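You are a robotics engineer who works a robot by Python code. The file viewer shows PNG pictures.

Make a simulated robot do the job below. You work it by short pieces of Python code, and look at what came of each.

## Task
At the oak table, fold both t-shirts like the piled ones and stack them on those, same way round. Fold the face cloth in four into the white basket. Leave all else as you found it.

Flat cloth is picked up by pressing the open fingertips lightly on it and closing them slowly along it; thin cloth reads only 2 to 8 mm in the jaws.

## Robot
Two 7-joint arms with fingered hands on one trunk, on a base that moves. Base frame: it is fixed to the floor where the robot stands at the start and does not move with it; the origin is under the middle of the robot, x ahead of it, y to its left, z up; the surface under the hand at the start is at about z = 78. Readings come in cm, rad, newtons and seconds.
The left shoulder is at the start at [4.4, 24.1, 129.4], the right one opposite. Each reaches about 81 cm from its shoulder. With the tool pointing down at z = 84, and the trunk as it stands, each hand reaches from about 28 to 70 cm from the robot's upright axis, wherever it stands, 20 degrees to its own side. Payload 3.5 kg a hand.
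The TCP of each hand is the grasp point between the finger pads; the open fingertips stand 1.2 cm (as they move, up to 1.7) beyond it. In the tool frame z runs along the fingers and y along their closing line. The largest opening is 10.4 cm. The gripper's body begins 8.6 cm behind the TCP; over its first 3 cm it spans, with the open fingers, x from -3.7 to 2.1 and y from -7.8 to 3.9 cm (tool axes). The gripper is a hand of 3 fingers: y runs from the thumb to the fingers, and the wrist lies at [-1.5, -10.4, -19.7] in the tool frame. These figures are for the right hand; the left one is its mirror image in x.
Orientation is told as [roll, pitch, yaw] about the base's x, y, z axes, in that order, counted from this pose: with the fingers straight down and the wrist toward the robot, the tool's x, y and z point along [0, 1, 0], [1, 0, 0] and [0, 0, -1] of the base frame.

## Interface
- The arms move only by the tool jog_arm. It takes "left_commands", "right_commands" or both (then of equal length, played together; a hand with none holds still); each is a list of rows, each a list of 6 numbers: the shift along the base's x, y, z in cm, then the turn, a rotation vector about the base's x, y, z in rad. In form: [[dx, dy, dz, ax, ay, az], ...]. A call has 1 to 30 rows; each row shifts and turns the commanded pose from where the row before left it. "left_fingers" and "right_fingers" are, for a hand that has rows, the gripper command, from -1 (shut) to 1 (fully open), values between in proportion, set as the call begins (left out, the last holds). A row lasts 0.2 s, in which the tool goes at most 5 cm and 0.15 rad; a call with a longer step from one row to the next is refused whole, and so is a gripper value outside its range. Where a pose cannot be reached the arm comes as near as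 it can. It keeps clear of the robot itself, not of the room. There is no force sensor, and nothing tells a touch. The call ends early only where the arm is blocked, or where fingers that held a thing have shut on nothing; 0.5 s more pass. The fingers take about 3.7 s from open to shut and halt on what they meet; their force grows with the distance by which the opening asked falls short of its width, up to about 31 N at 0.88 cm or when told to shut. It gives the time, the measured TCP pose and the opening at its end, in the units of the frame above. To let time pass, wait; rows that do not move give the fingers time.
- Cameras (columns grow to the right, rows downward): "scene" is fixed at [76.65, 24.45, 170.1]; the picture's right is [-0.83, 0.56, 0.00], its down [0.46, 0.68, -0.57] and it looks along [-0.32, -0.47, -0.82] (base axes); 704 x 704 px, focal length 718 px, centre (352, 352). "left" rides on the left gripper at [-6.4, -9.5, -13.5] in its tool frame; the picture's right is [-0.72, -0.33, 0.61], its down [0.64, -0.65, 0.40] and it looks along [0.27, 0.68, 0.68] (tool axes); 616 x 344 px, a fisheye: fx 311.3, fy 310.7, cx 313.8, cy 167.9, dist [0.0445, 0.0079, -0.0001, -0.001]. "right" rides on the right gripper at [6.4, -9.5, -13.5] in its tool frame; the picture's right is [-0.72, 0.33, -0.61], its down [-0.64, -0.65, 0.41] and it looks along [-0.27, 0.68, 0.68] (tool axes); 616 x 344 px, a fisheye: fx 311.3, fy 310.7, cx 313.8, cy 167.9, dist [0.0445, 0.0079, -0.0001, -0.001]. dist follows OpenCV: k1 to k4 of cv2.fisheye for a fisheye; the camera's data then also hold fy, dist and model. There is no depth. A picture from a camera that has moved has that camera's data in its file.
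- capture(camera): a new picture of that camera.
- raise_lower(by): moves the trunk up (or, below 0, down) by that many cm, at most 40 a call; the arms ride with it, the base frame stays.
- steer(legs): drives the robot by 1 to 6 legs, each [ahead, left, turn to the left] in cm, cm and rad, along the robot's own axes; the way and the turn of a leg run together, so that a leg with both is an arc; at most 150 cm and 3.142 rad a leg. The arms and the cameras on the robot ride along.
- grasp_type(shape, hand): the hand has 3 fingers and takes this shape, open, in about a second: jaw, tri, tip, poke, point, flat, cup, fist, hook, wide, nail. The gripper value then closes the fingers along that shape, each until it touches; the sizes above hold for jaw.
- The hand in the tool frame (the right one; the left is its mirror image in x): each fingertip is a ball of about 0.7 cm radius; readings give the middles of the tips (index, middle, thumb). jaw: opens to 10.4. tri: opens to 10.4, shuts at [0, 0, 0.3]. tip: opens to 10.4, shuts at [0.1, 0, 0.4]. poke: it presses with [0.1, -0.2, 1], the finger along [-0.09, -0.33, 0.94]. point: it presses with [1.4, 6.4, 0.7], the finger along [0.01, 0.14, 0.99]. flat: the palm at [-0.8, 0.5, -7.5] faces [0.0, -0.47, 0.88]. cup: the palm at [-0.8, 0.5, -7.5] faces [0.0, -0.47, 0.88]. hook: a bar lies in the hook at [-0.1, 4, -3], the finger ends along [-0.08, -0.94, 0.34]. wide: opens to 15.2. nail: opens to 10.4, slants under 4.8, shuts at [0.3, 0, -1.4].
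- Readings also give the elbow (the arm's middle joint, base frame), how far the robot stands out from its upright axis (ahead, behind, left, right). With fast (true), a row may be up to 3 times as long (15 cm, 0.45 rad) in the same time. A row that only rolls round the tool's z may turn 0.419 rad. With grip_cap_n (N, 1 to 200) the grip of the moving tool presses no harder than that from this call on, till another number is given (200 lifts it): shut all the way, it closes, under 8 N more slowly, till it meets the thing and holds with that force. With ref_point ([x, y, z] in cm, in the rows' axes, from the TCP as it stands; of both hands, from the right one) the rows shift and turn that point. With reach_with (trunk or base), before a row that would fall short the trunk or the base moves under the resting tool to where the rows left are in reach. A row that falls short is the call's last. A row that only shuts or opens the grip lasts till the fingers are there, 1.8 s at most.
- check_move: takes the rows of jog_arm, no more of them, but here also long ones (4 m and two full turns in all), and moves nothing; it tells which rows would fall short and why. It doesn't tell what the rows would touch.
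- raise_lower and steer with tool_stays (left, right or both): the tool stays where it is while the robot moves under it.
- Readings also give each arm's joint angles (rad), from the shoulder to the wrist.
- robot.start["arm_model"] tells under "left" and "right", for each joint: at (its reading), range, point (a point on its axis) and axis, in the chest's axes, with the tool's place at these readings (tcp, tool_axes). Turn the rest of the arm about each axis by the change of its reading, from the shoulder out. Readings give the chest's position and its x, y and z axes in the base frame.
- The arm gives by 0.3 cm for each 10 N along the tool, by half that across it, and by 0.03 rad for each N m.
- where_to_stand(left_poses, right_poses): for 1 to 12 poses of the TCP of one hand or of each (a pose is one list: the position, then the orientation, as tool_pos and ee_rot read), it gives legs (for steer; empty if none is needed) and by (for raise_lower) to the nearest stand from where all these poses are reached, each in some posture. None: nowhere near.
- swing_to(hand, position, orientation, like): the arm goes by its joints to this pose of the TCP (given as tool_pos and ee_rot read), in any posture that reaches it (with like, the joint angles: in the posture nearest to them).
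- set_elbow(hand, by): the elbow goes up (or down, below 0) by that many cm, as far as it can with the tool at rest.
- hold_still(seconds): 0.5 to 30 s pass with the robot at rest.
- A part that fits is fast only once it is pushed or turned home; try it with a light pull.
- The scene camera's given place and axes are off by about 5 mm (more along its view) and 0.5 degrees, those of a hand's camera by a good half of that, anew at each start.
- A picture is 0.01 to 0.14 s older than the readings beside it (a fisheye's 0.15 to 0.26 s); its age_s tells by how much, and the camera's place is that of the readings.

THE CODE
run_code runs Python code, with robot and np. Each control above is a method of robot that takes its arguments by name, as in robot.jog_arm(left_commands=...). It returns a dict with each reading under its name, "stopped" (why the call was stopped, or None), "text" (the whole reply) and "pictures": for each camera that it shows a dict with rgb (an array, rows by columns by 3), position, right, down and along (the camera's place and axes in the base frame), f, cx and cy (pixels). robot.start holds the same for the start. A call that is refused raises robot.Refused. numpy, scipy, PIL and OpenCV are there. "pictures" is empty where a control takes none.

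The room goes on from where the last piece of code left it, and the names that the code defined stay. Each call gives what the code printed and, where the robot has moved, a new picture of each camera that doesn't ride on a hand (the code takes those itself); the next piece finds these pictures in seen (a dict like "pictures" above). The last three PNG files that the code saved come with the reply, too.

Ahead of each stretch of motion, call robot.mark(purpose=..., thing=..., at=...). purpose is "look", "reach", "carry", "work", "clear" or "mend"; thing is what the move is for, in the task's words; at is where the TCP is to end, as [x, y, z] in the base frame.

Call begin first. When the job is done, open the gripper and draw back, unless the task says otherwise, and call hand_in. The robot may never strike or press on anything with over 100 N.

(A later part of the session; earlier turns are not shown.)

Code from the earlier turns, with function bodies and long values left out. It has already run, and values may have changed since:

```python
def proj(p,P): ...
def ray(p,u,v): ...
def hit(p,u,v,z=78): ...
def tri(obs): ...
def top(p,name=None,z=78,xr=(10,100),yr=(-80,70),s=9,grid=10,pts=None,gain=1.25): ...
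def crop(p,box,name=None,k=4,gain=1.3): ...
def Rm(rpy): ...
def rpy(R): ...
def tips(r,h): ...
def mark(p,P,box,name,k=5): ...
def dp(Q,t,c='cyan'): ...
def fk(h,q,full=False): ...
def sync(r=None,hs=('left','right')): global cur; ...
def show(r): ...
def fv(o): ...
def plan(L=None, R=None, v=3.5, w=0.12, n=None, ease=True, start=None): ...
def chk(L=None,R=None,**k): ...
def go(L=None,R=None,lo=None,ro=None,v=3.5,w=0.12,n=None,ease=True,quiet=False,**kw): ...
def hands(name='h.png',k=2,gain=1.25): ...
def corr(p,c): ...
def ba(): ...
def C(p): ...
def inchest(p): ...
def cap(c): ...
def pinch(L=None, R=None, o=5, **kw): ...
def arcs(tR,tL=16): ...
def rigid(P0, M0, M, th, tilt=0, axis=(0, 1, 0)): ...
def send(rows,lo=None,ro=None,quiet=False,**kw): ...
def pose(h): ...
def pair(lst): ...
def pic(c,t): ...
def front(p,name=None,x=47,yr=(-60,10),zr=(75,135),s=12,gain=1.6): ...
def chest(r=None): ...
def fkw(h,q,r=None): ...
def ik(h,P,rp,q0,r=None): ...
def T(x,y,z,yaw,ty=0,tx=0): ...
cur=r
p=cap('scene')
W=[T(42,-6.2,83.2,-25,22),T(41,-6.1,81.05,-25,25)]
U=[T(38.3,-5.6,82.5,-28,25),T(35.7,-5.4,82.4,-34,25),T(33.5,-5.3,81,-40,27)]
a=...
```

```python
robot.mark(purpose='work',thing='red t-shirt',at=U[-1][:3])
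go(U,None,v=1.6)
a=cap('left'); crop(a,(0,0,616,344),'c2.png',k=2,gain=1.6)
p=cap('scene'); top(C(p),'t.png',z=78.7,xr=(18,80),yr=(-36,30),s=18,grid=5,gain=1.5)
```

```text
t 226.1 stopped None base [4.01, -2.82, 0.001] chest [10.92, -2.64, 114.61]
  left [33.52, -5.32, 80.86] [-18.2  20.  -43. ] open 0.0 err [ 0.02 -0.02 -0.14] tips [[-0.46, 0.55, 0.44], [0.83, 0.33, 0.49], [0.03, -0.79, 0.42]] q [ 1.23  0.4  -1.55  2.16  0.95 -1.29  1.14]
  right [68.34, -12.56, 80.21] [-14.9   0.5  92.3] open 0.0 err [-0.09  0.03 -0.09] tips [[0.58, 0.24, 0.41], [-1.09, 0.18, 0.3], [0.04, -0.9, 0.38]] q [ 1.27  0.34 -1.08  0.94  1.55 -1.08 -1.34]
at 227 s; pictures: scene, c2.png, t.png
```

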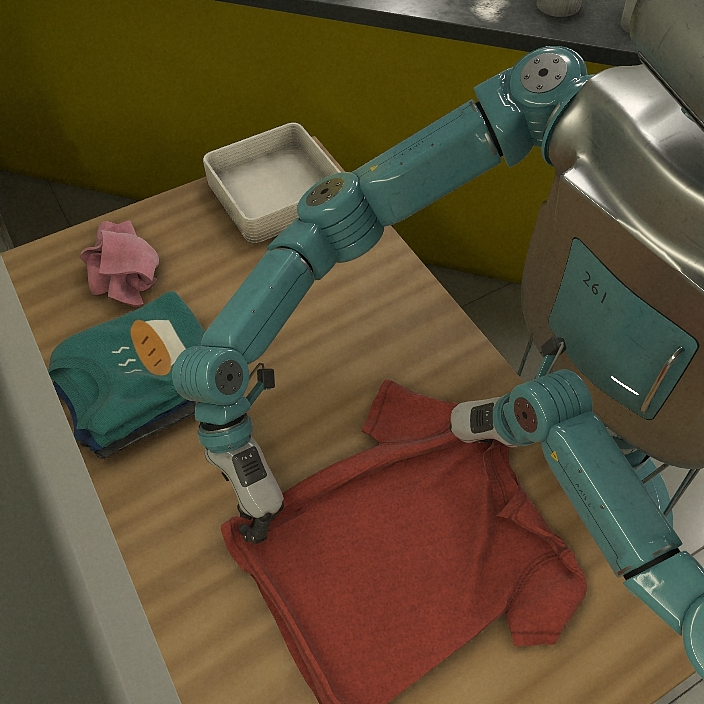

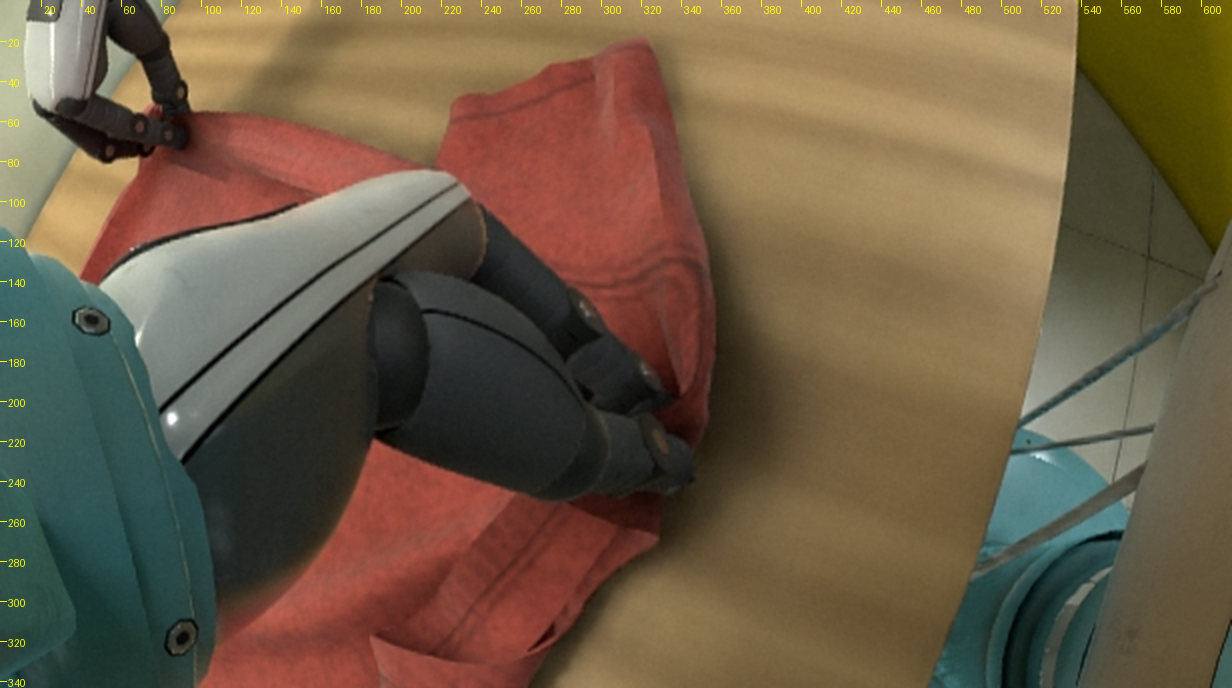

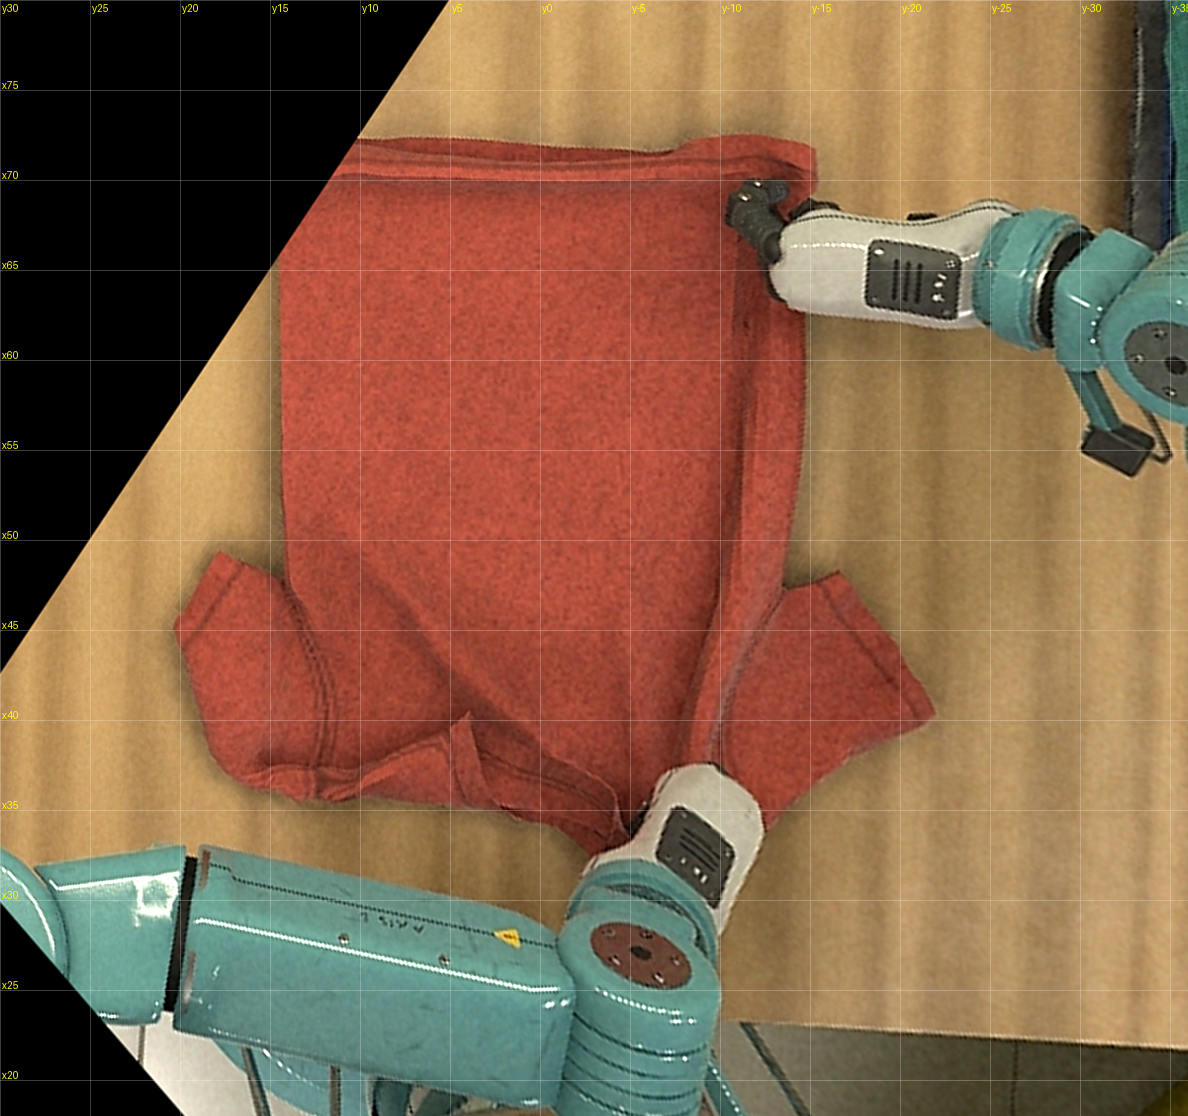

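```python
W=[T(32.8,-5.4,80.7,-40,29),T(31,-5.4,80.6,-40,33),T(31.5,-4.5,84,-38,30)]
W2=[T(38,3,86,-20,22)]
if chk(W+W2,v=2):
    robot.mark(purpose='clear',thing='red t-shirt',at=W2[-1][:3])
    go(W,None,lo=2.2,n=8,quiet=True)
    go(W2,None,lo=4)
a=cap('left'); crop(a,(0,0,616,344),'c2.png',k=2,gain=1.6)
p=cap('scene'); top(C(p),'t.png',z=78.7,xr=(18,80),yr=(-36,30),s=18,grid=5,gain=1.5)
```

```text
10 rows: every row is in reach
t 230.1 stopped None base [4.01, -2.82, 0.001] chest [10.91, -2.65, 114.64]
  left [37.97, 3.01, 85.87] [ -7.8  20.5 -21.5] open 3.9 err [-0.03  0.01 -0.13] tips [[-0.6, 2.68, 0.36], [1.07, 2.74, 0.39], [0.0, -2.85, 0.26]] q [ 1.36  0.59 -1.45  2.33  1.01 -1.54  1.38]
  right [68.36, -12.57, 80.21] [-15.    0.5  92.2] open 0.0 err [-0.07  0.02 -0.09] tips [[0.58, 0.24, 0.41], [-1.09, 0.18, 0.3], [0.04, -0.9, 0.38]] q [ 1.27  0.34 -1.08  0.94  1.55 -1.08 -1.34]
at 230 s; pictures: scene, c2.png, t.png
```

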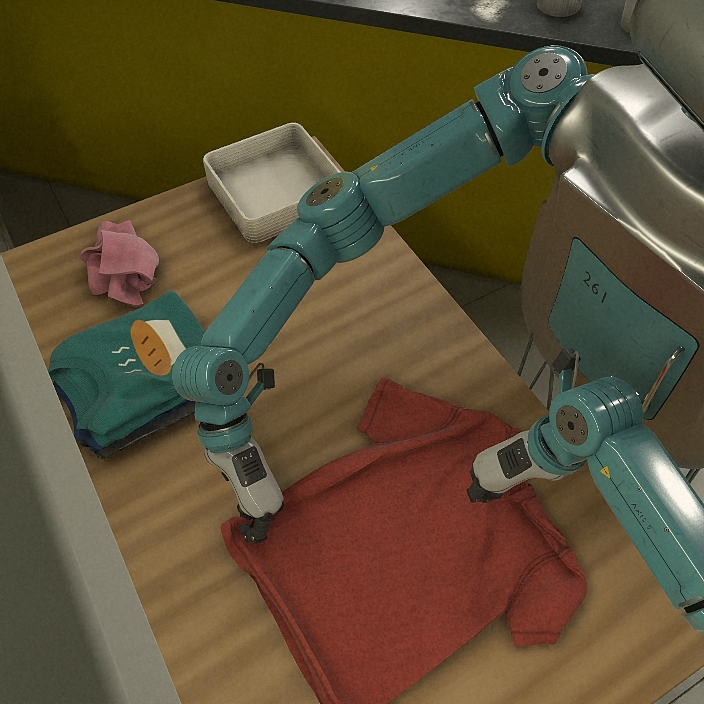

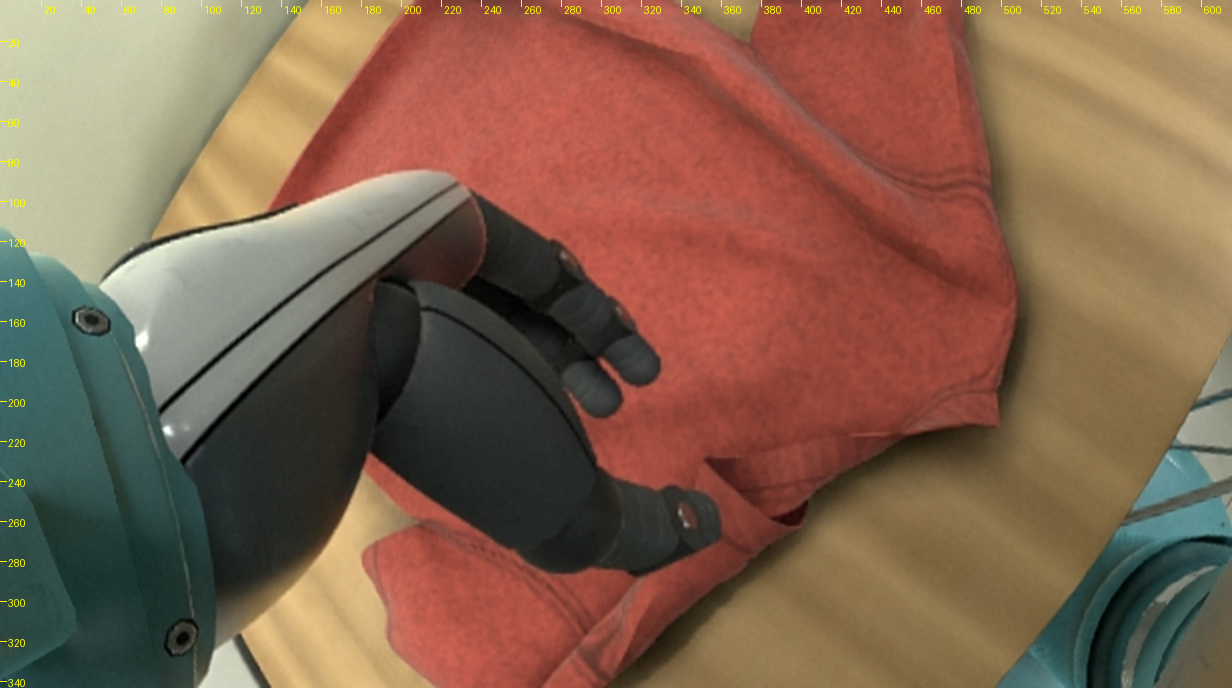

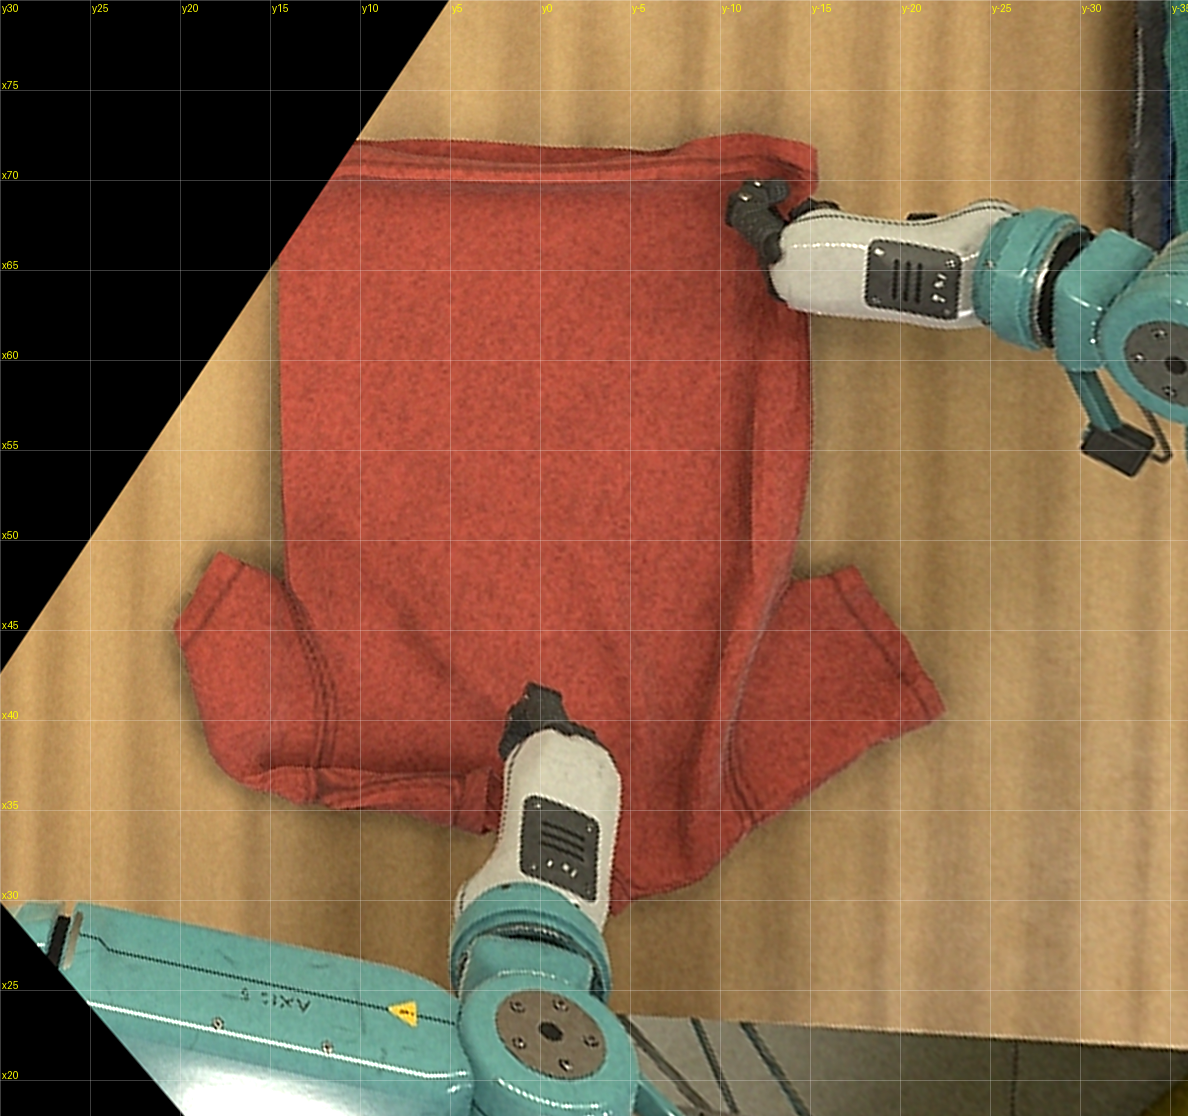

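```python
crop(p,(480,460,600,600),'c.png',k=9,gain=1.7)
crop(a,(240,190,440,344),'c2.png',k=6,gain=1.6)
```

```text
at 230 s; pictures: c.png, c2.png
```

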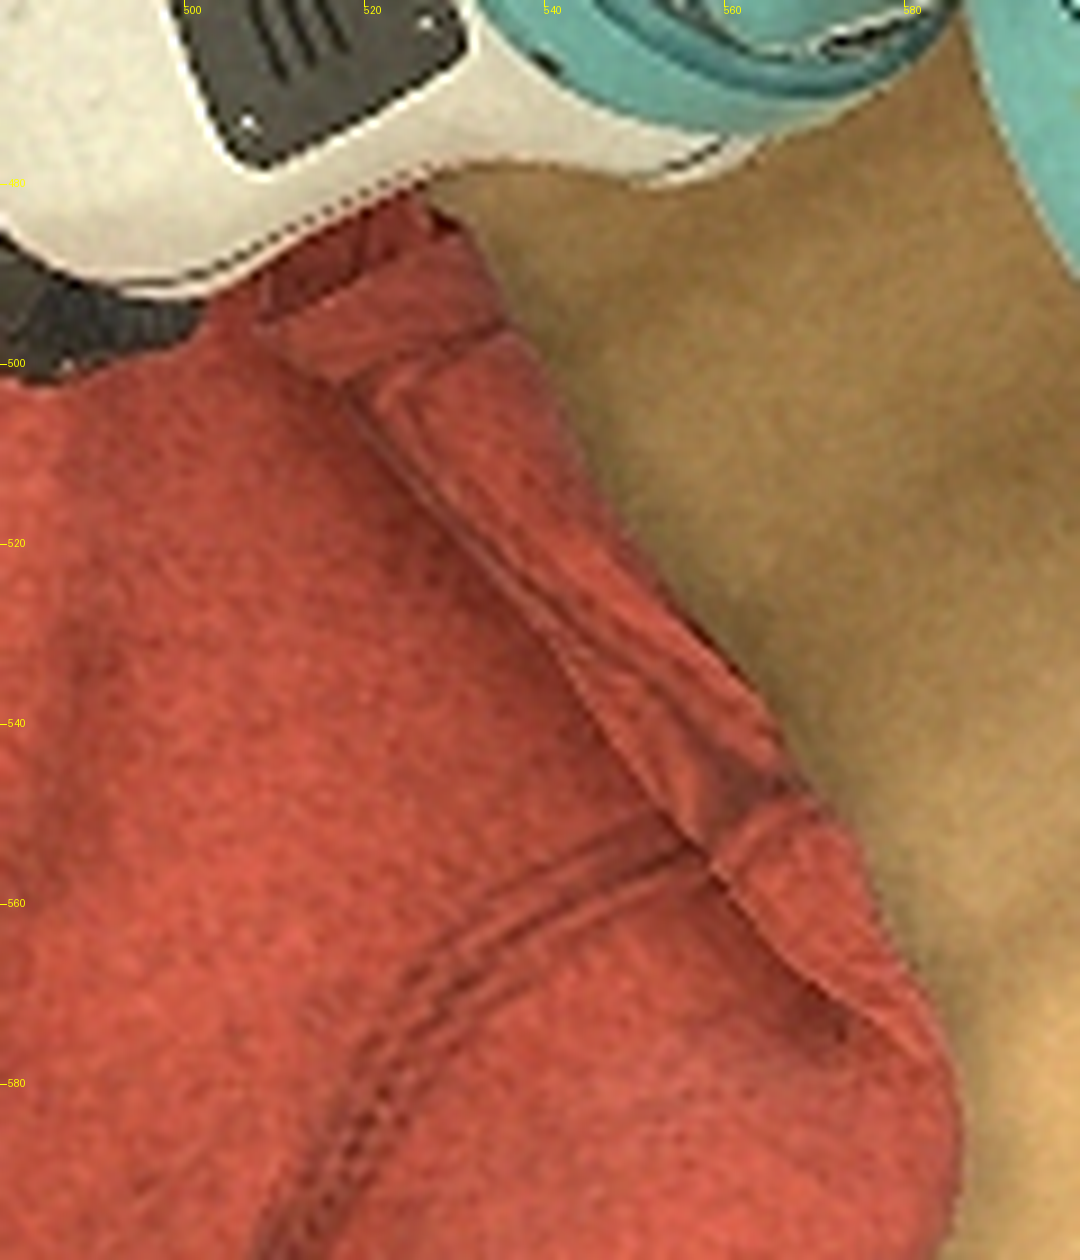

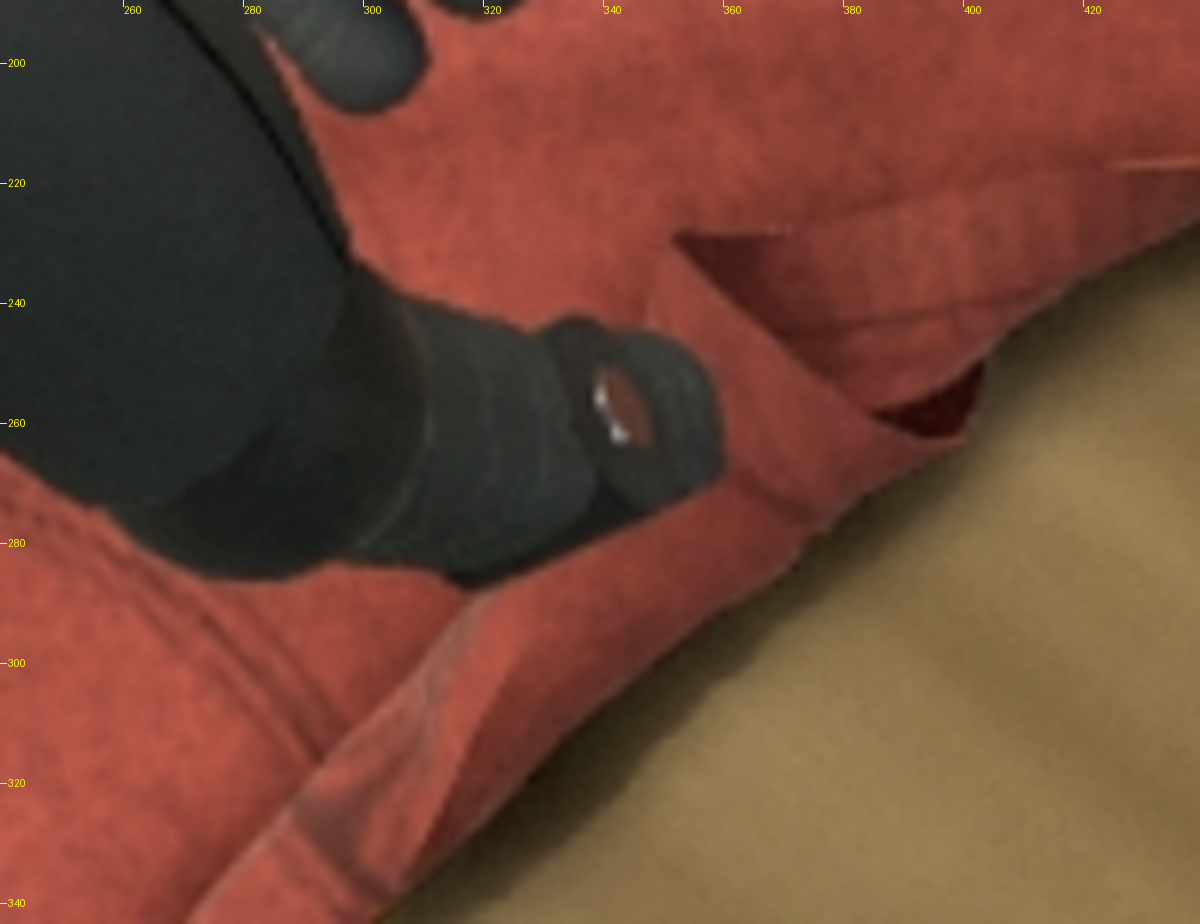

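```python
print(tri([(C(p),508,495),(C(a),351,229)]))
print(tri([(C(p),558,553),(C(a),289,323)]))
print(tri([(C(p),535,495),(C(a),377,276)]))
print(hit(C(a),498,212,78.9),hit(C(a),490,92,78.9))
```

```text
(array([37.95485921,  2.99815673, 80.2432226 ]), [array([-0.2, -0.1]), array([-0. ,  0.4])])
(array([37.56941867, 12.38766172, 79.38783347]), [array([-1. , -0.1]), array([0.1, 1.5])])
(array([34.48046024,  4.78328732, 79.20629486]), [array([-0.2, -0.1]), array([0. , 0.3])])
[29.83409178 -4.07430158 78.9       ] [ 34.90133276 -12.00803252  78.9       ]
at 230 s; pictures: none, as the robot has not moved
```

```python
W=[T(38.6,5.2,83,-20,24),T(37.7,5.4,81.0,-20,25)]
U=[T(35.2,5.9,81.8,-22,25),T(33.3,6,81,-26,27)]
V=[T(32.4,6,80.6,-26,30),T(30.6,6,80.5,-26,34),T(31.5,5,84.5,-30,30)]
if chk(W+[T(36.4,5.8,80.25,-20,25)]+U+V,v=2):
    robot.mark(purpose='work',thing='red t-shirt',at=U[-1][:3])
    go(W,None,v=2,quiet=True)
    pinch([-1.3,0.4,-0.75],None,o=4,quiet=True)
    go(U,None,v=1.5)
    a=cap('left'); crop(a,(0,0,616,344),'c2.png',k=2,gain=1.6)
```

```text
11 rows: every row is in reach
t 235.4 stopped None base [4.01, -2.82, 0.001] chest [10.94, -2.64, 114.58]
  left [33.22, 6.03, 80.89] [-12.8  23.8 -28.9] open 0.0 err [-0.08  0.03 -0.11] tips [[-0.6, 0.42, 0.39], [1.06, 0.18, 0.34], [0.08, -0.42, 0.23]] q [ 1.22  0.75 -1.54  2.41  0.92 -1.36  1.25]
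  right [68.36, -12.58, 80.22] [-15.    0.5  92.2] open 0.0 err [-0.07  0.01 -0.08] tips [[0.58, 0.24, 0.41], [-1.09, 0.18, 0.3], [0.04, -0.9, 0.38]] q [ 1.27  0.34 -1.08  0.95  1.55 -1.08 -1.33]
at 235 s; pictures: scene, c2.png
```

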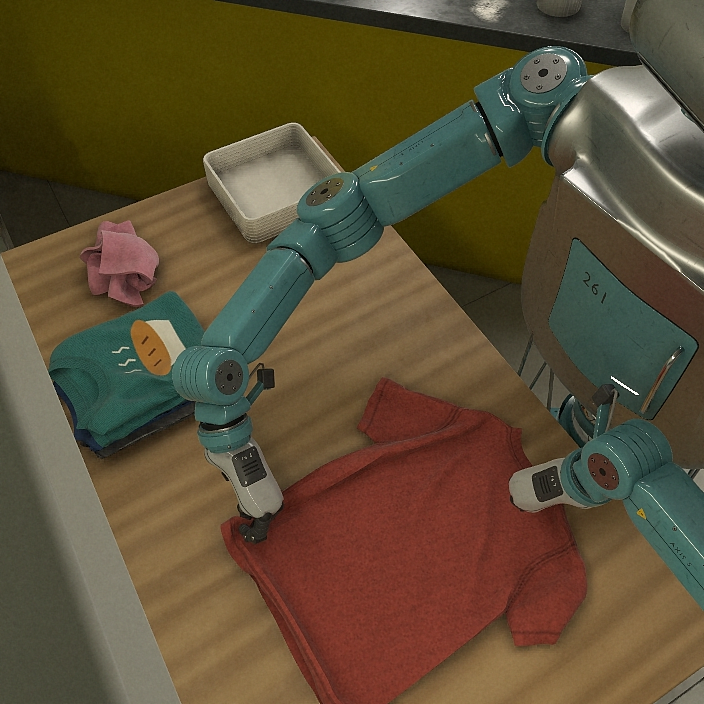

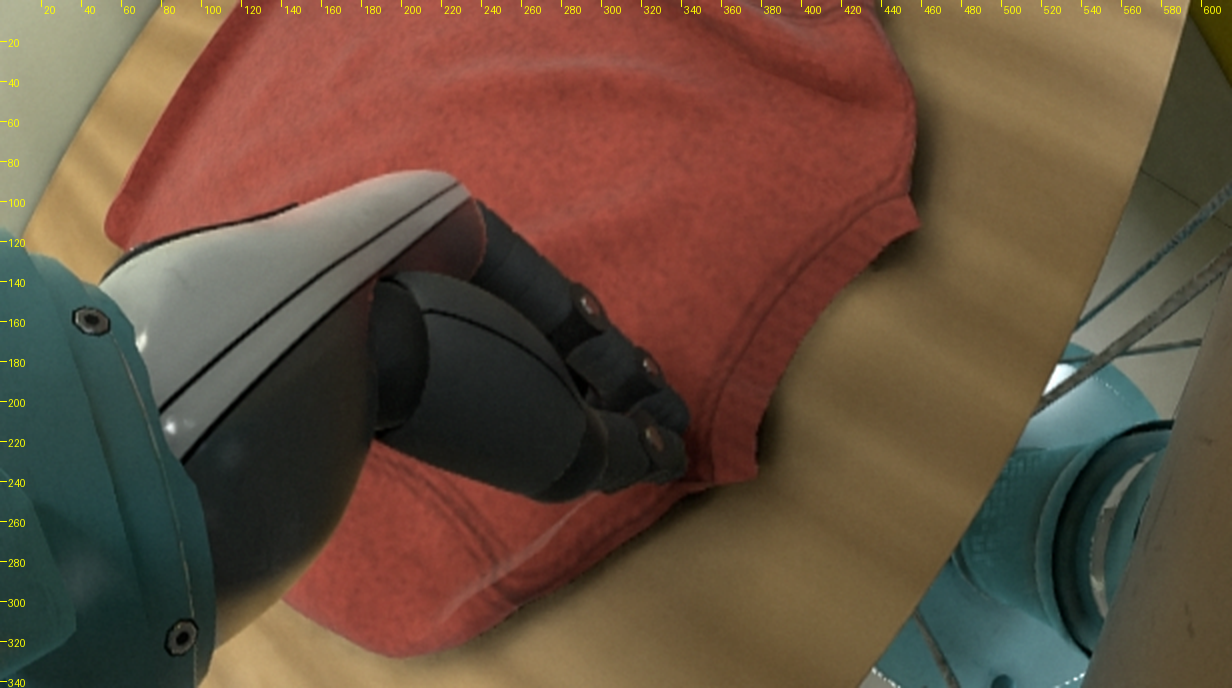

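```python
W=[T(35,4,85,-32,22),T(40.5,-18,86,-75,3),T(41.1,-20.7,82.5,-80,0)]
F_L=[T(41.1,-20.7,79.15,-80),T(40.8,-18.4,79.15,-80),T(40.8,-16.5,85,-80),T(40.8,-9,88.5,-80,0,-8),T(40.8,-2,85.5,-80,0,-18),T(40.8,1,81.5,-80,0,-25)]
if chk(W+F_L):
    robot.mark(purpose='reach',thing='red t-shirt',at=[41.1,-20.7,79.15])
    go(W,None,lo=5); print(cur['left_elbow'],cur['right_elbow'])
a=cap('left'); crop(a,(0,0,616,344),'c2.png',k=2,gain=1.6)
p=cap('scene'); top(C(p),'t.png',z=78.7,xr=(18,80),yr=(-36,30),s=18,grid=5,gain=1.5)
print(Rm(np.radians(T(0,0,0,-80,0,-25)[3:])).round(2))
```

```text
21 rows: every row is in reach
t 240.2 stopped None base [4.01, -2.82, 0.001] chest [10.94, -2.64, 114.57]
  left [41.05, -20.72, 82.46] [ -0.2  -0.3 -79.9] open 4.96 err [-0.05 -0.02 -0.04] tips [[-0.64, 3.21, 0.38], [1.13, 3.16, 0.38], [0.0, -3.33, 0.25]] q [ 1.38 -0.02 -1.61  1.64  1.   -0.95  0.34]
  right [68.36, -12.57, 80.22] [-15.    0.5  92.3] open 0.0 err [-0.07  0.02 -0.08] tips [[0.58, 0.24, 0.41], [-1.09, 0.18, 0.3], [0.04, -0.9, 0.38]] q [ 1.28  0.34 -1.08  0.95  1.55 -1.08 -1.33]
[40.8, 17.9, 103.1] [39.6, -34.3, 101.9]
[[ 0.98  0.17  0.  ]
 [ 0.16 -0.89 -0.42]
 [-0.07  0.42 -0.91]]
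at 240 s; pictures: scene, c2.png, t.png
```

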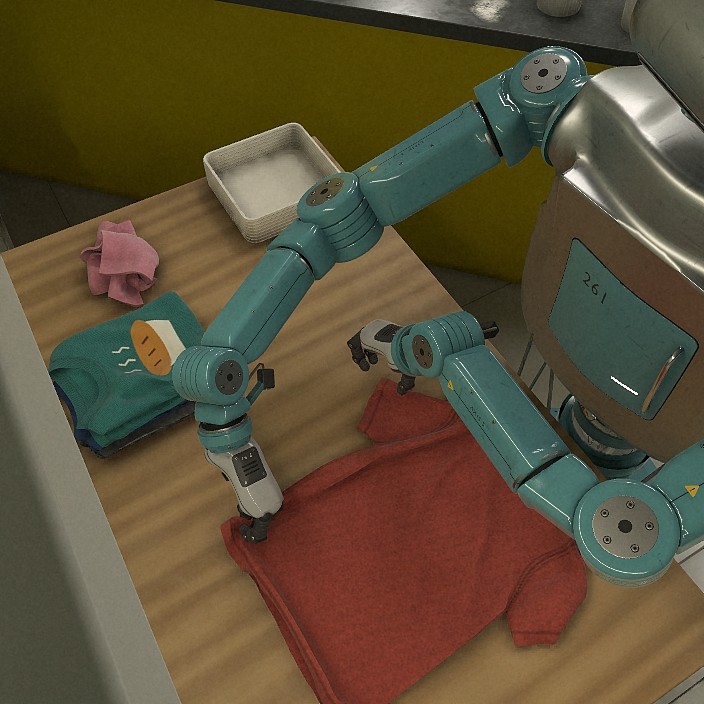

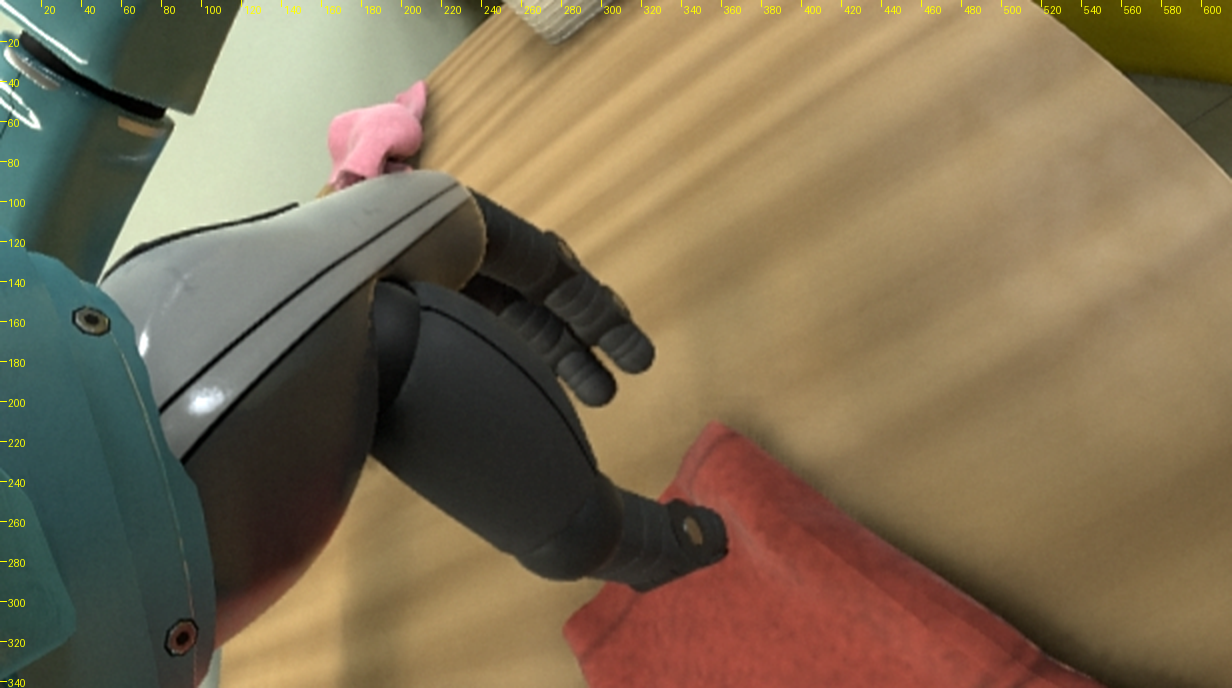

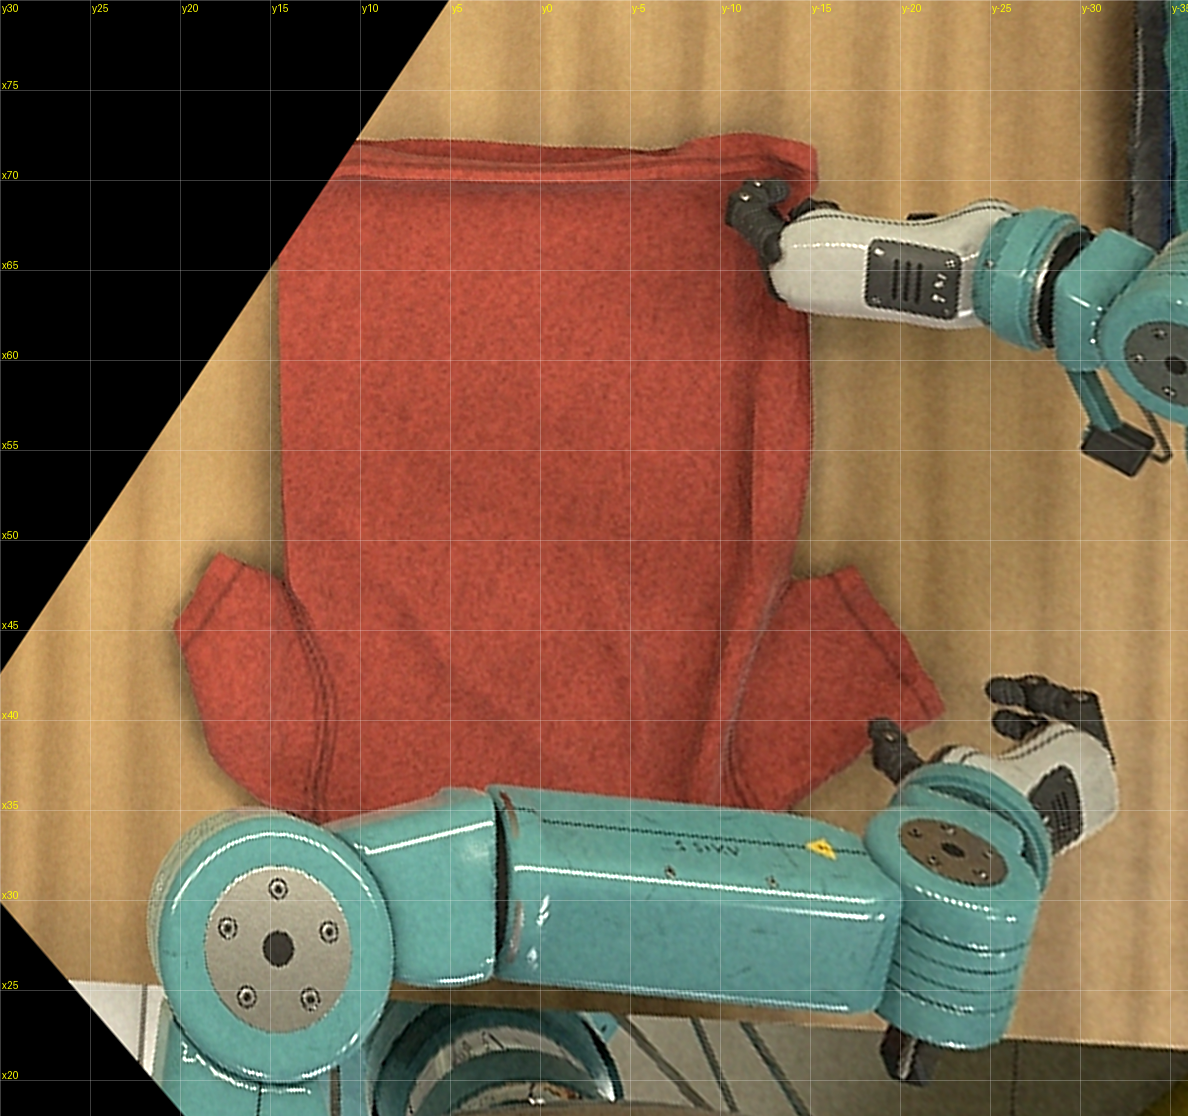

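```python
F_L=[T(41.1,-17,84,-80),T(41.1,-9.5,87.8,-80,0,-8),T(41.1,-2.5,85.3,-80,0,-18),T(41.1,1,81.5,-80,0,-25)]
F_R=[T(68.4,-12.3,81.8,90,-15),T(68.4,-10,82.8,86,-15,-8),T(68.4,-8,82,82,-15,-18),T(68.4,-6.8,81,80,-15,-25)]
if chk([T(41.5,-20.7,79.15,-80),T(41.1,-18.35,79.15,-80)]+F_L,[pose('right')]*2+F_R,v=2.6):
    go([T(41.5,-20.7,79.15,-80)],None,n=3,quiet=True)
    pinch([-0.4,2.35,0],None,quiet=True)
    robot.mark(purpose='work',thing='red t-shirt',at=F_L[-1][:3])
    go(F_L,F_R,v=2.6); print(cur['left_elbow'],cur['right_elbow'])
    a,b=hands('h.png',2,1.5)
    p=cap('scene'); top(C(p),'t.png',z=79.2,xr=(18,80),yr=(-36,30),s=18,grid=5,gain=1.5)
```

```text
14 rows: every row is in reach
t 246.4 stopped None base [4.01, -2.83, 0.001] chest [10.93, -2.65, 114.57]
  left [41.07, 1.0, 81.45] [ -4.9 -24.6 -78.7] open 0.0 err [-0.03  0.   -0.05] tips [[-0.39, 0.33, 0.43], [1.1, -0.06, 0.43], [-0.01, -1.1, 0.26]] q [ 1.22  0.91 -1.66  2.09  1.61 -0.29 -0.57]
  right [68.38, -6.74, 80.95] [-19.2  21.9  79.5] open 0.0 err [-0.02  0.06 -0.05] tips [[0.58, 0.24, 0.41], [-1.09, 0.18, 0.3], [-0.03, -0.91, 0.37]] q [ 1.44  0.09 -1.38  0.92  1.15 -1.12 -0.72]
[30.5, 43.5, 103.5] [41.9, -26.6, 105.4]
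at 246 s; pictures: scene, h.png, t.png
```

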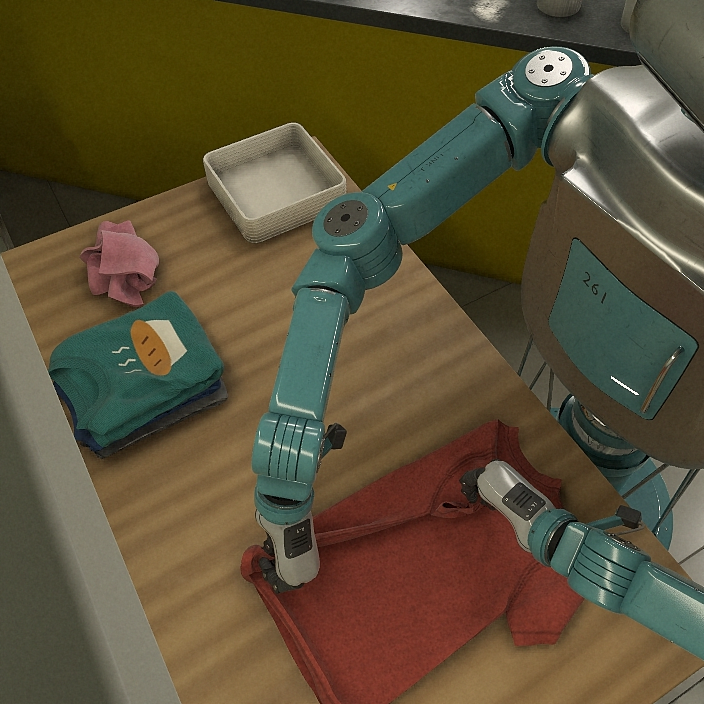

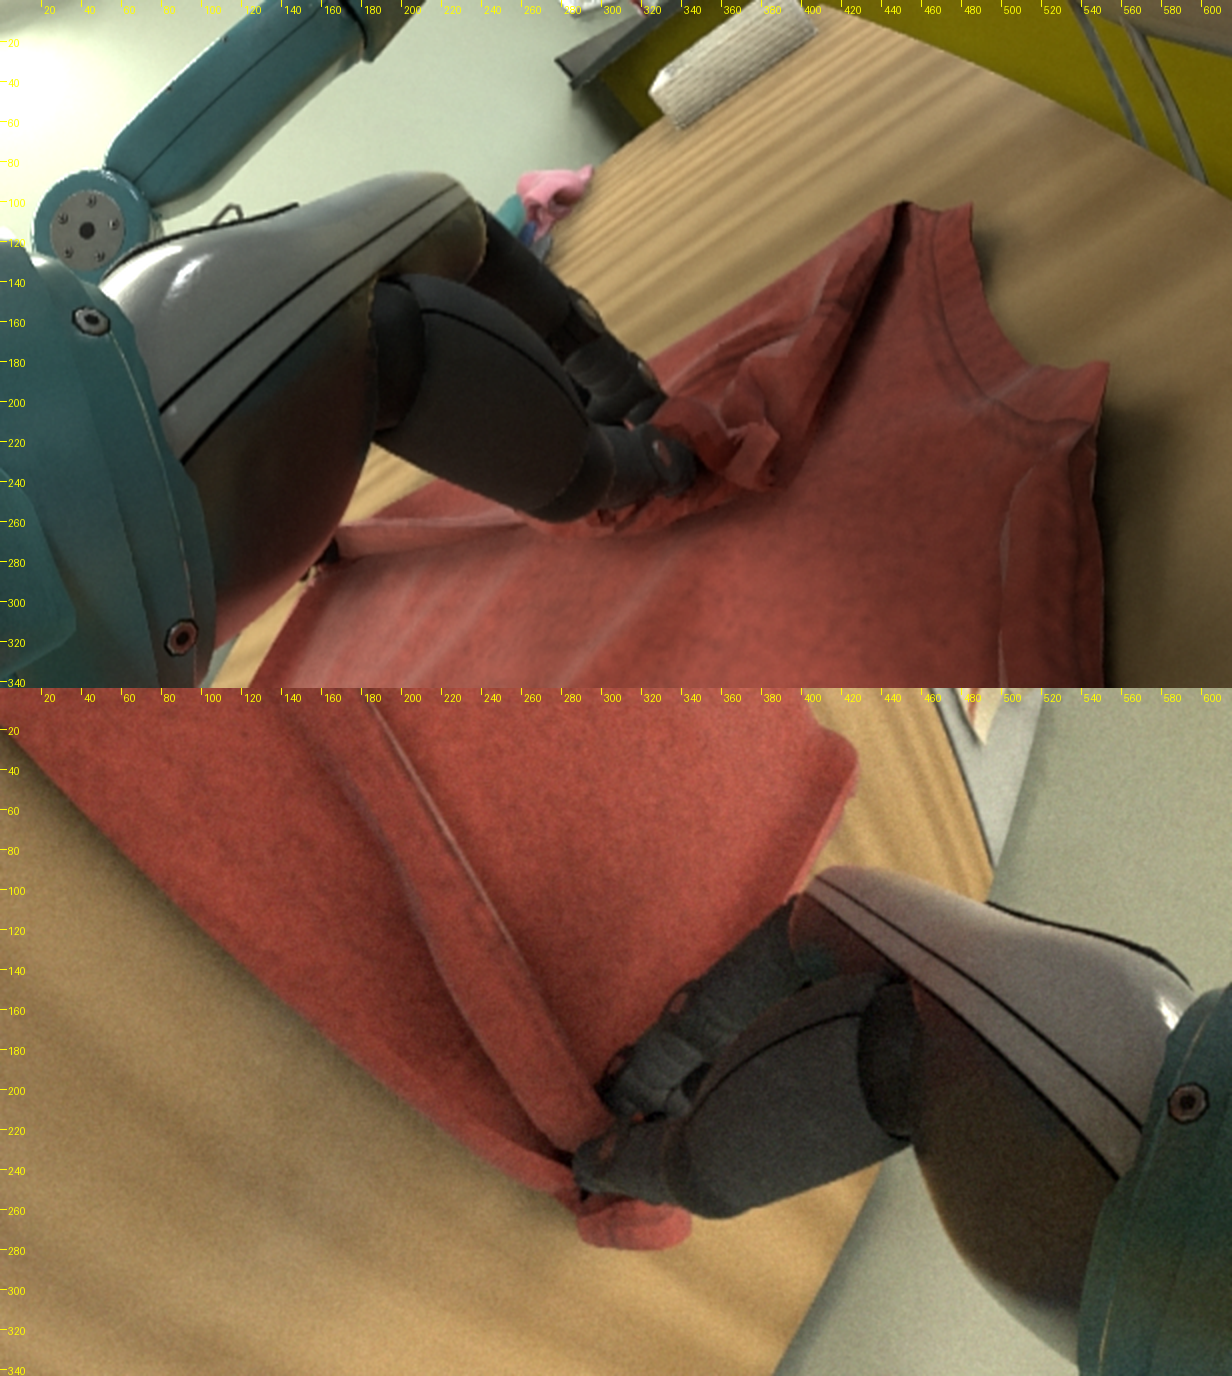

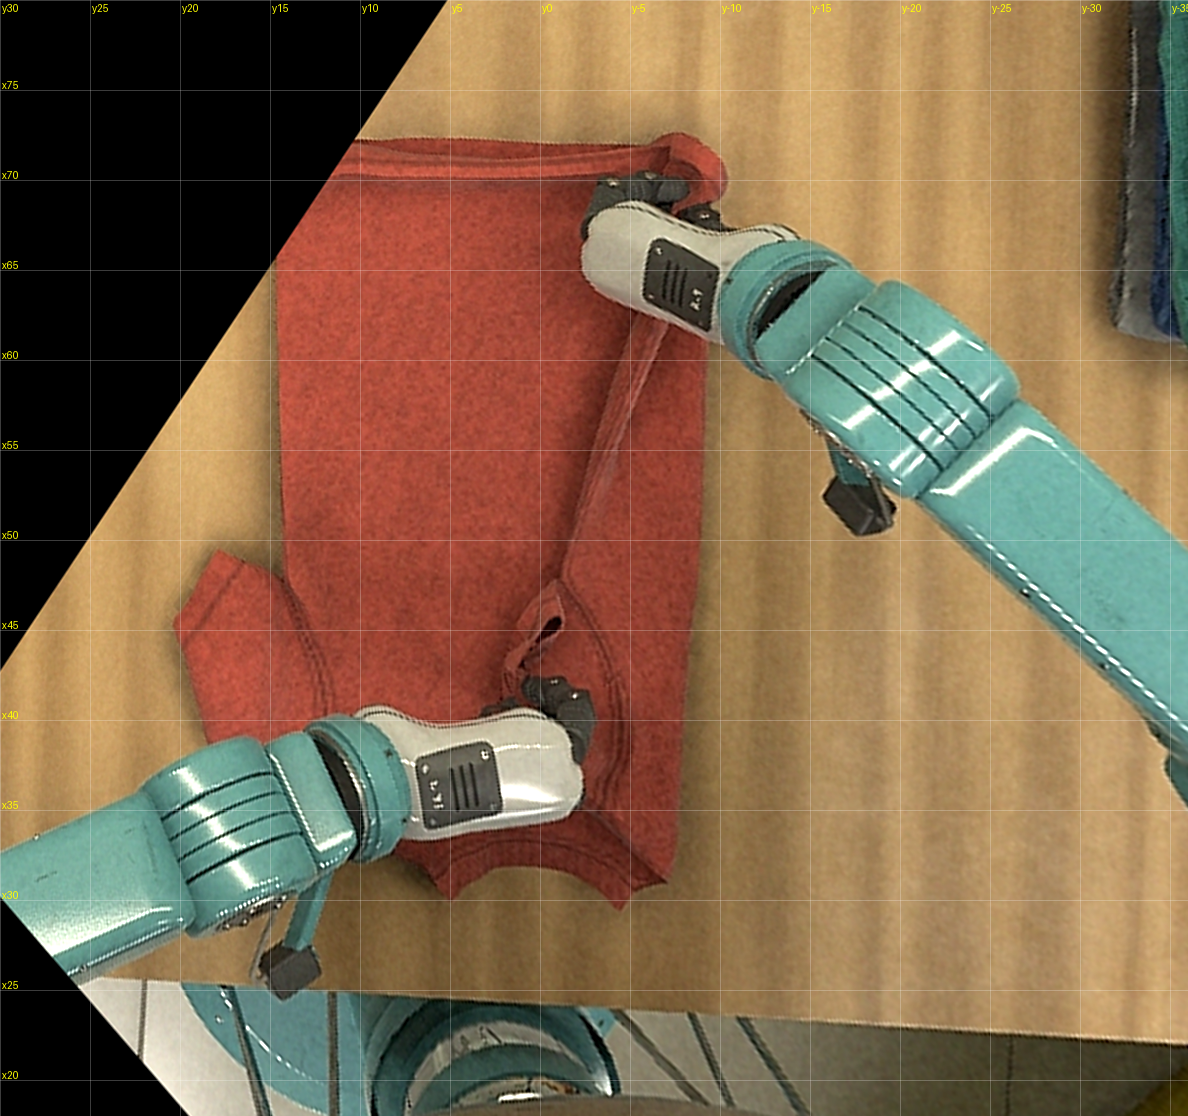

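```python
RL=[T(41.1,2.2,81.4,-80,0,-22),T(41.1,3.5,81.6,-80,0,-18),T(41.5,5,86,-80,0,-12)]
RR=[T(68.4,-4.8,81,80,-15,-14),T(68.4,-2.5,81,80,-15,-4),T(67.5,-1.8,85.5,80,-13,0)]
NL=[T(55,13,88,-80,-3),T(67.5,13.3,84.5,-82,-8),T(68,13.3,79.3,-82,-6)]
NR=[T(53,0,89,80,-3),T(44.5,17.5,85,78,0),T(44.5,18.8,79.2,78,0)]
if chk(RL+NL,RR+NR,v=2.5):
    robot.mark(purpose='clear',thing='red t-shirt',at=RL[-1][:3])
    go(RL,RR,lo=3.2,ro=3.2,n=9)
    a,b=hands('h.png',2,1.5)
    p=cap('scene'); top(C(p),'t.png',z=79.0,xr=(18,80),yr=(-36,30),s=18,grid=5,gain=1.5)
```

```text
24 rows: every row is in reach
t 248.8 stopped None base [4.01, -2.82, 0.001] chest [10.93, -2.66, 114.6]
  left [41.44, 4.97, 85.98] [ -2.2 -12.  -79.5] open 3.3 err [-0.06 -0.03 -0.02] tips [[-0.63, 2.38, 0.39], [1.14, 2.35, 0.37], [-0.04, -2.33, 0.29]] q [ 1.45  0.98 -1.66  2.24  1.42 -0.57 -0.2 ]
  right [67.49, -1.85, 85.44] [-12.9  -2.5  80.2] open 3.3 err [-0.01 -0.05 -0.06] tips [[0.66, 2.29, 0.38], [-1.11, 2.33, 0.39], [-0.05, -2.45, 0.29]] q [ 1.35  0.21 -1.15  1.09  1.34 -0.98 -0.76]
at 249 s; pictures: scene, h.png, t.png
```

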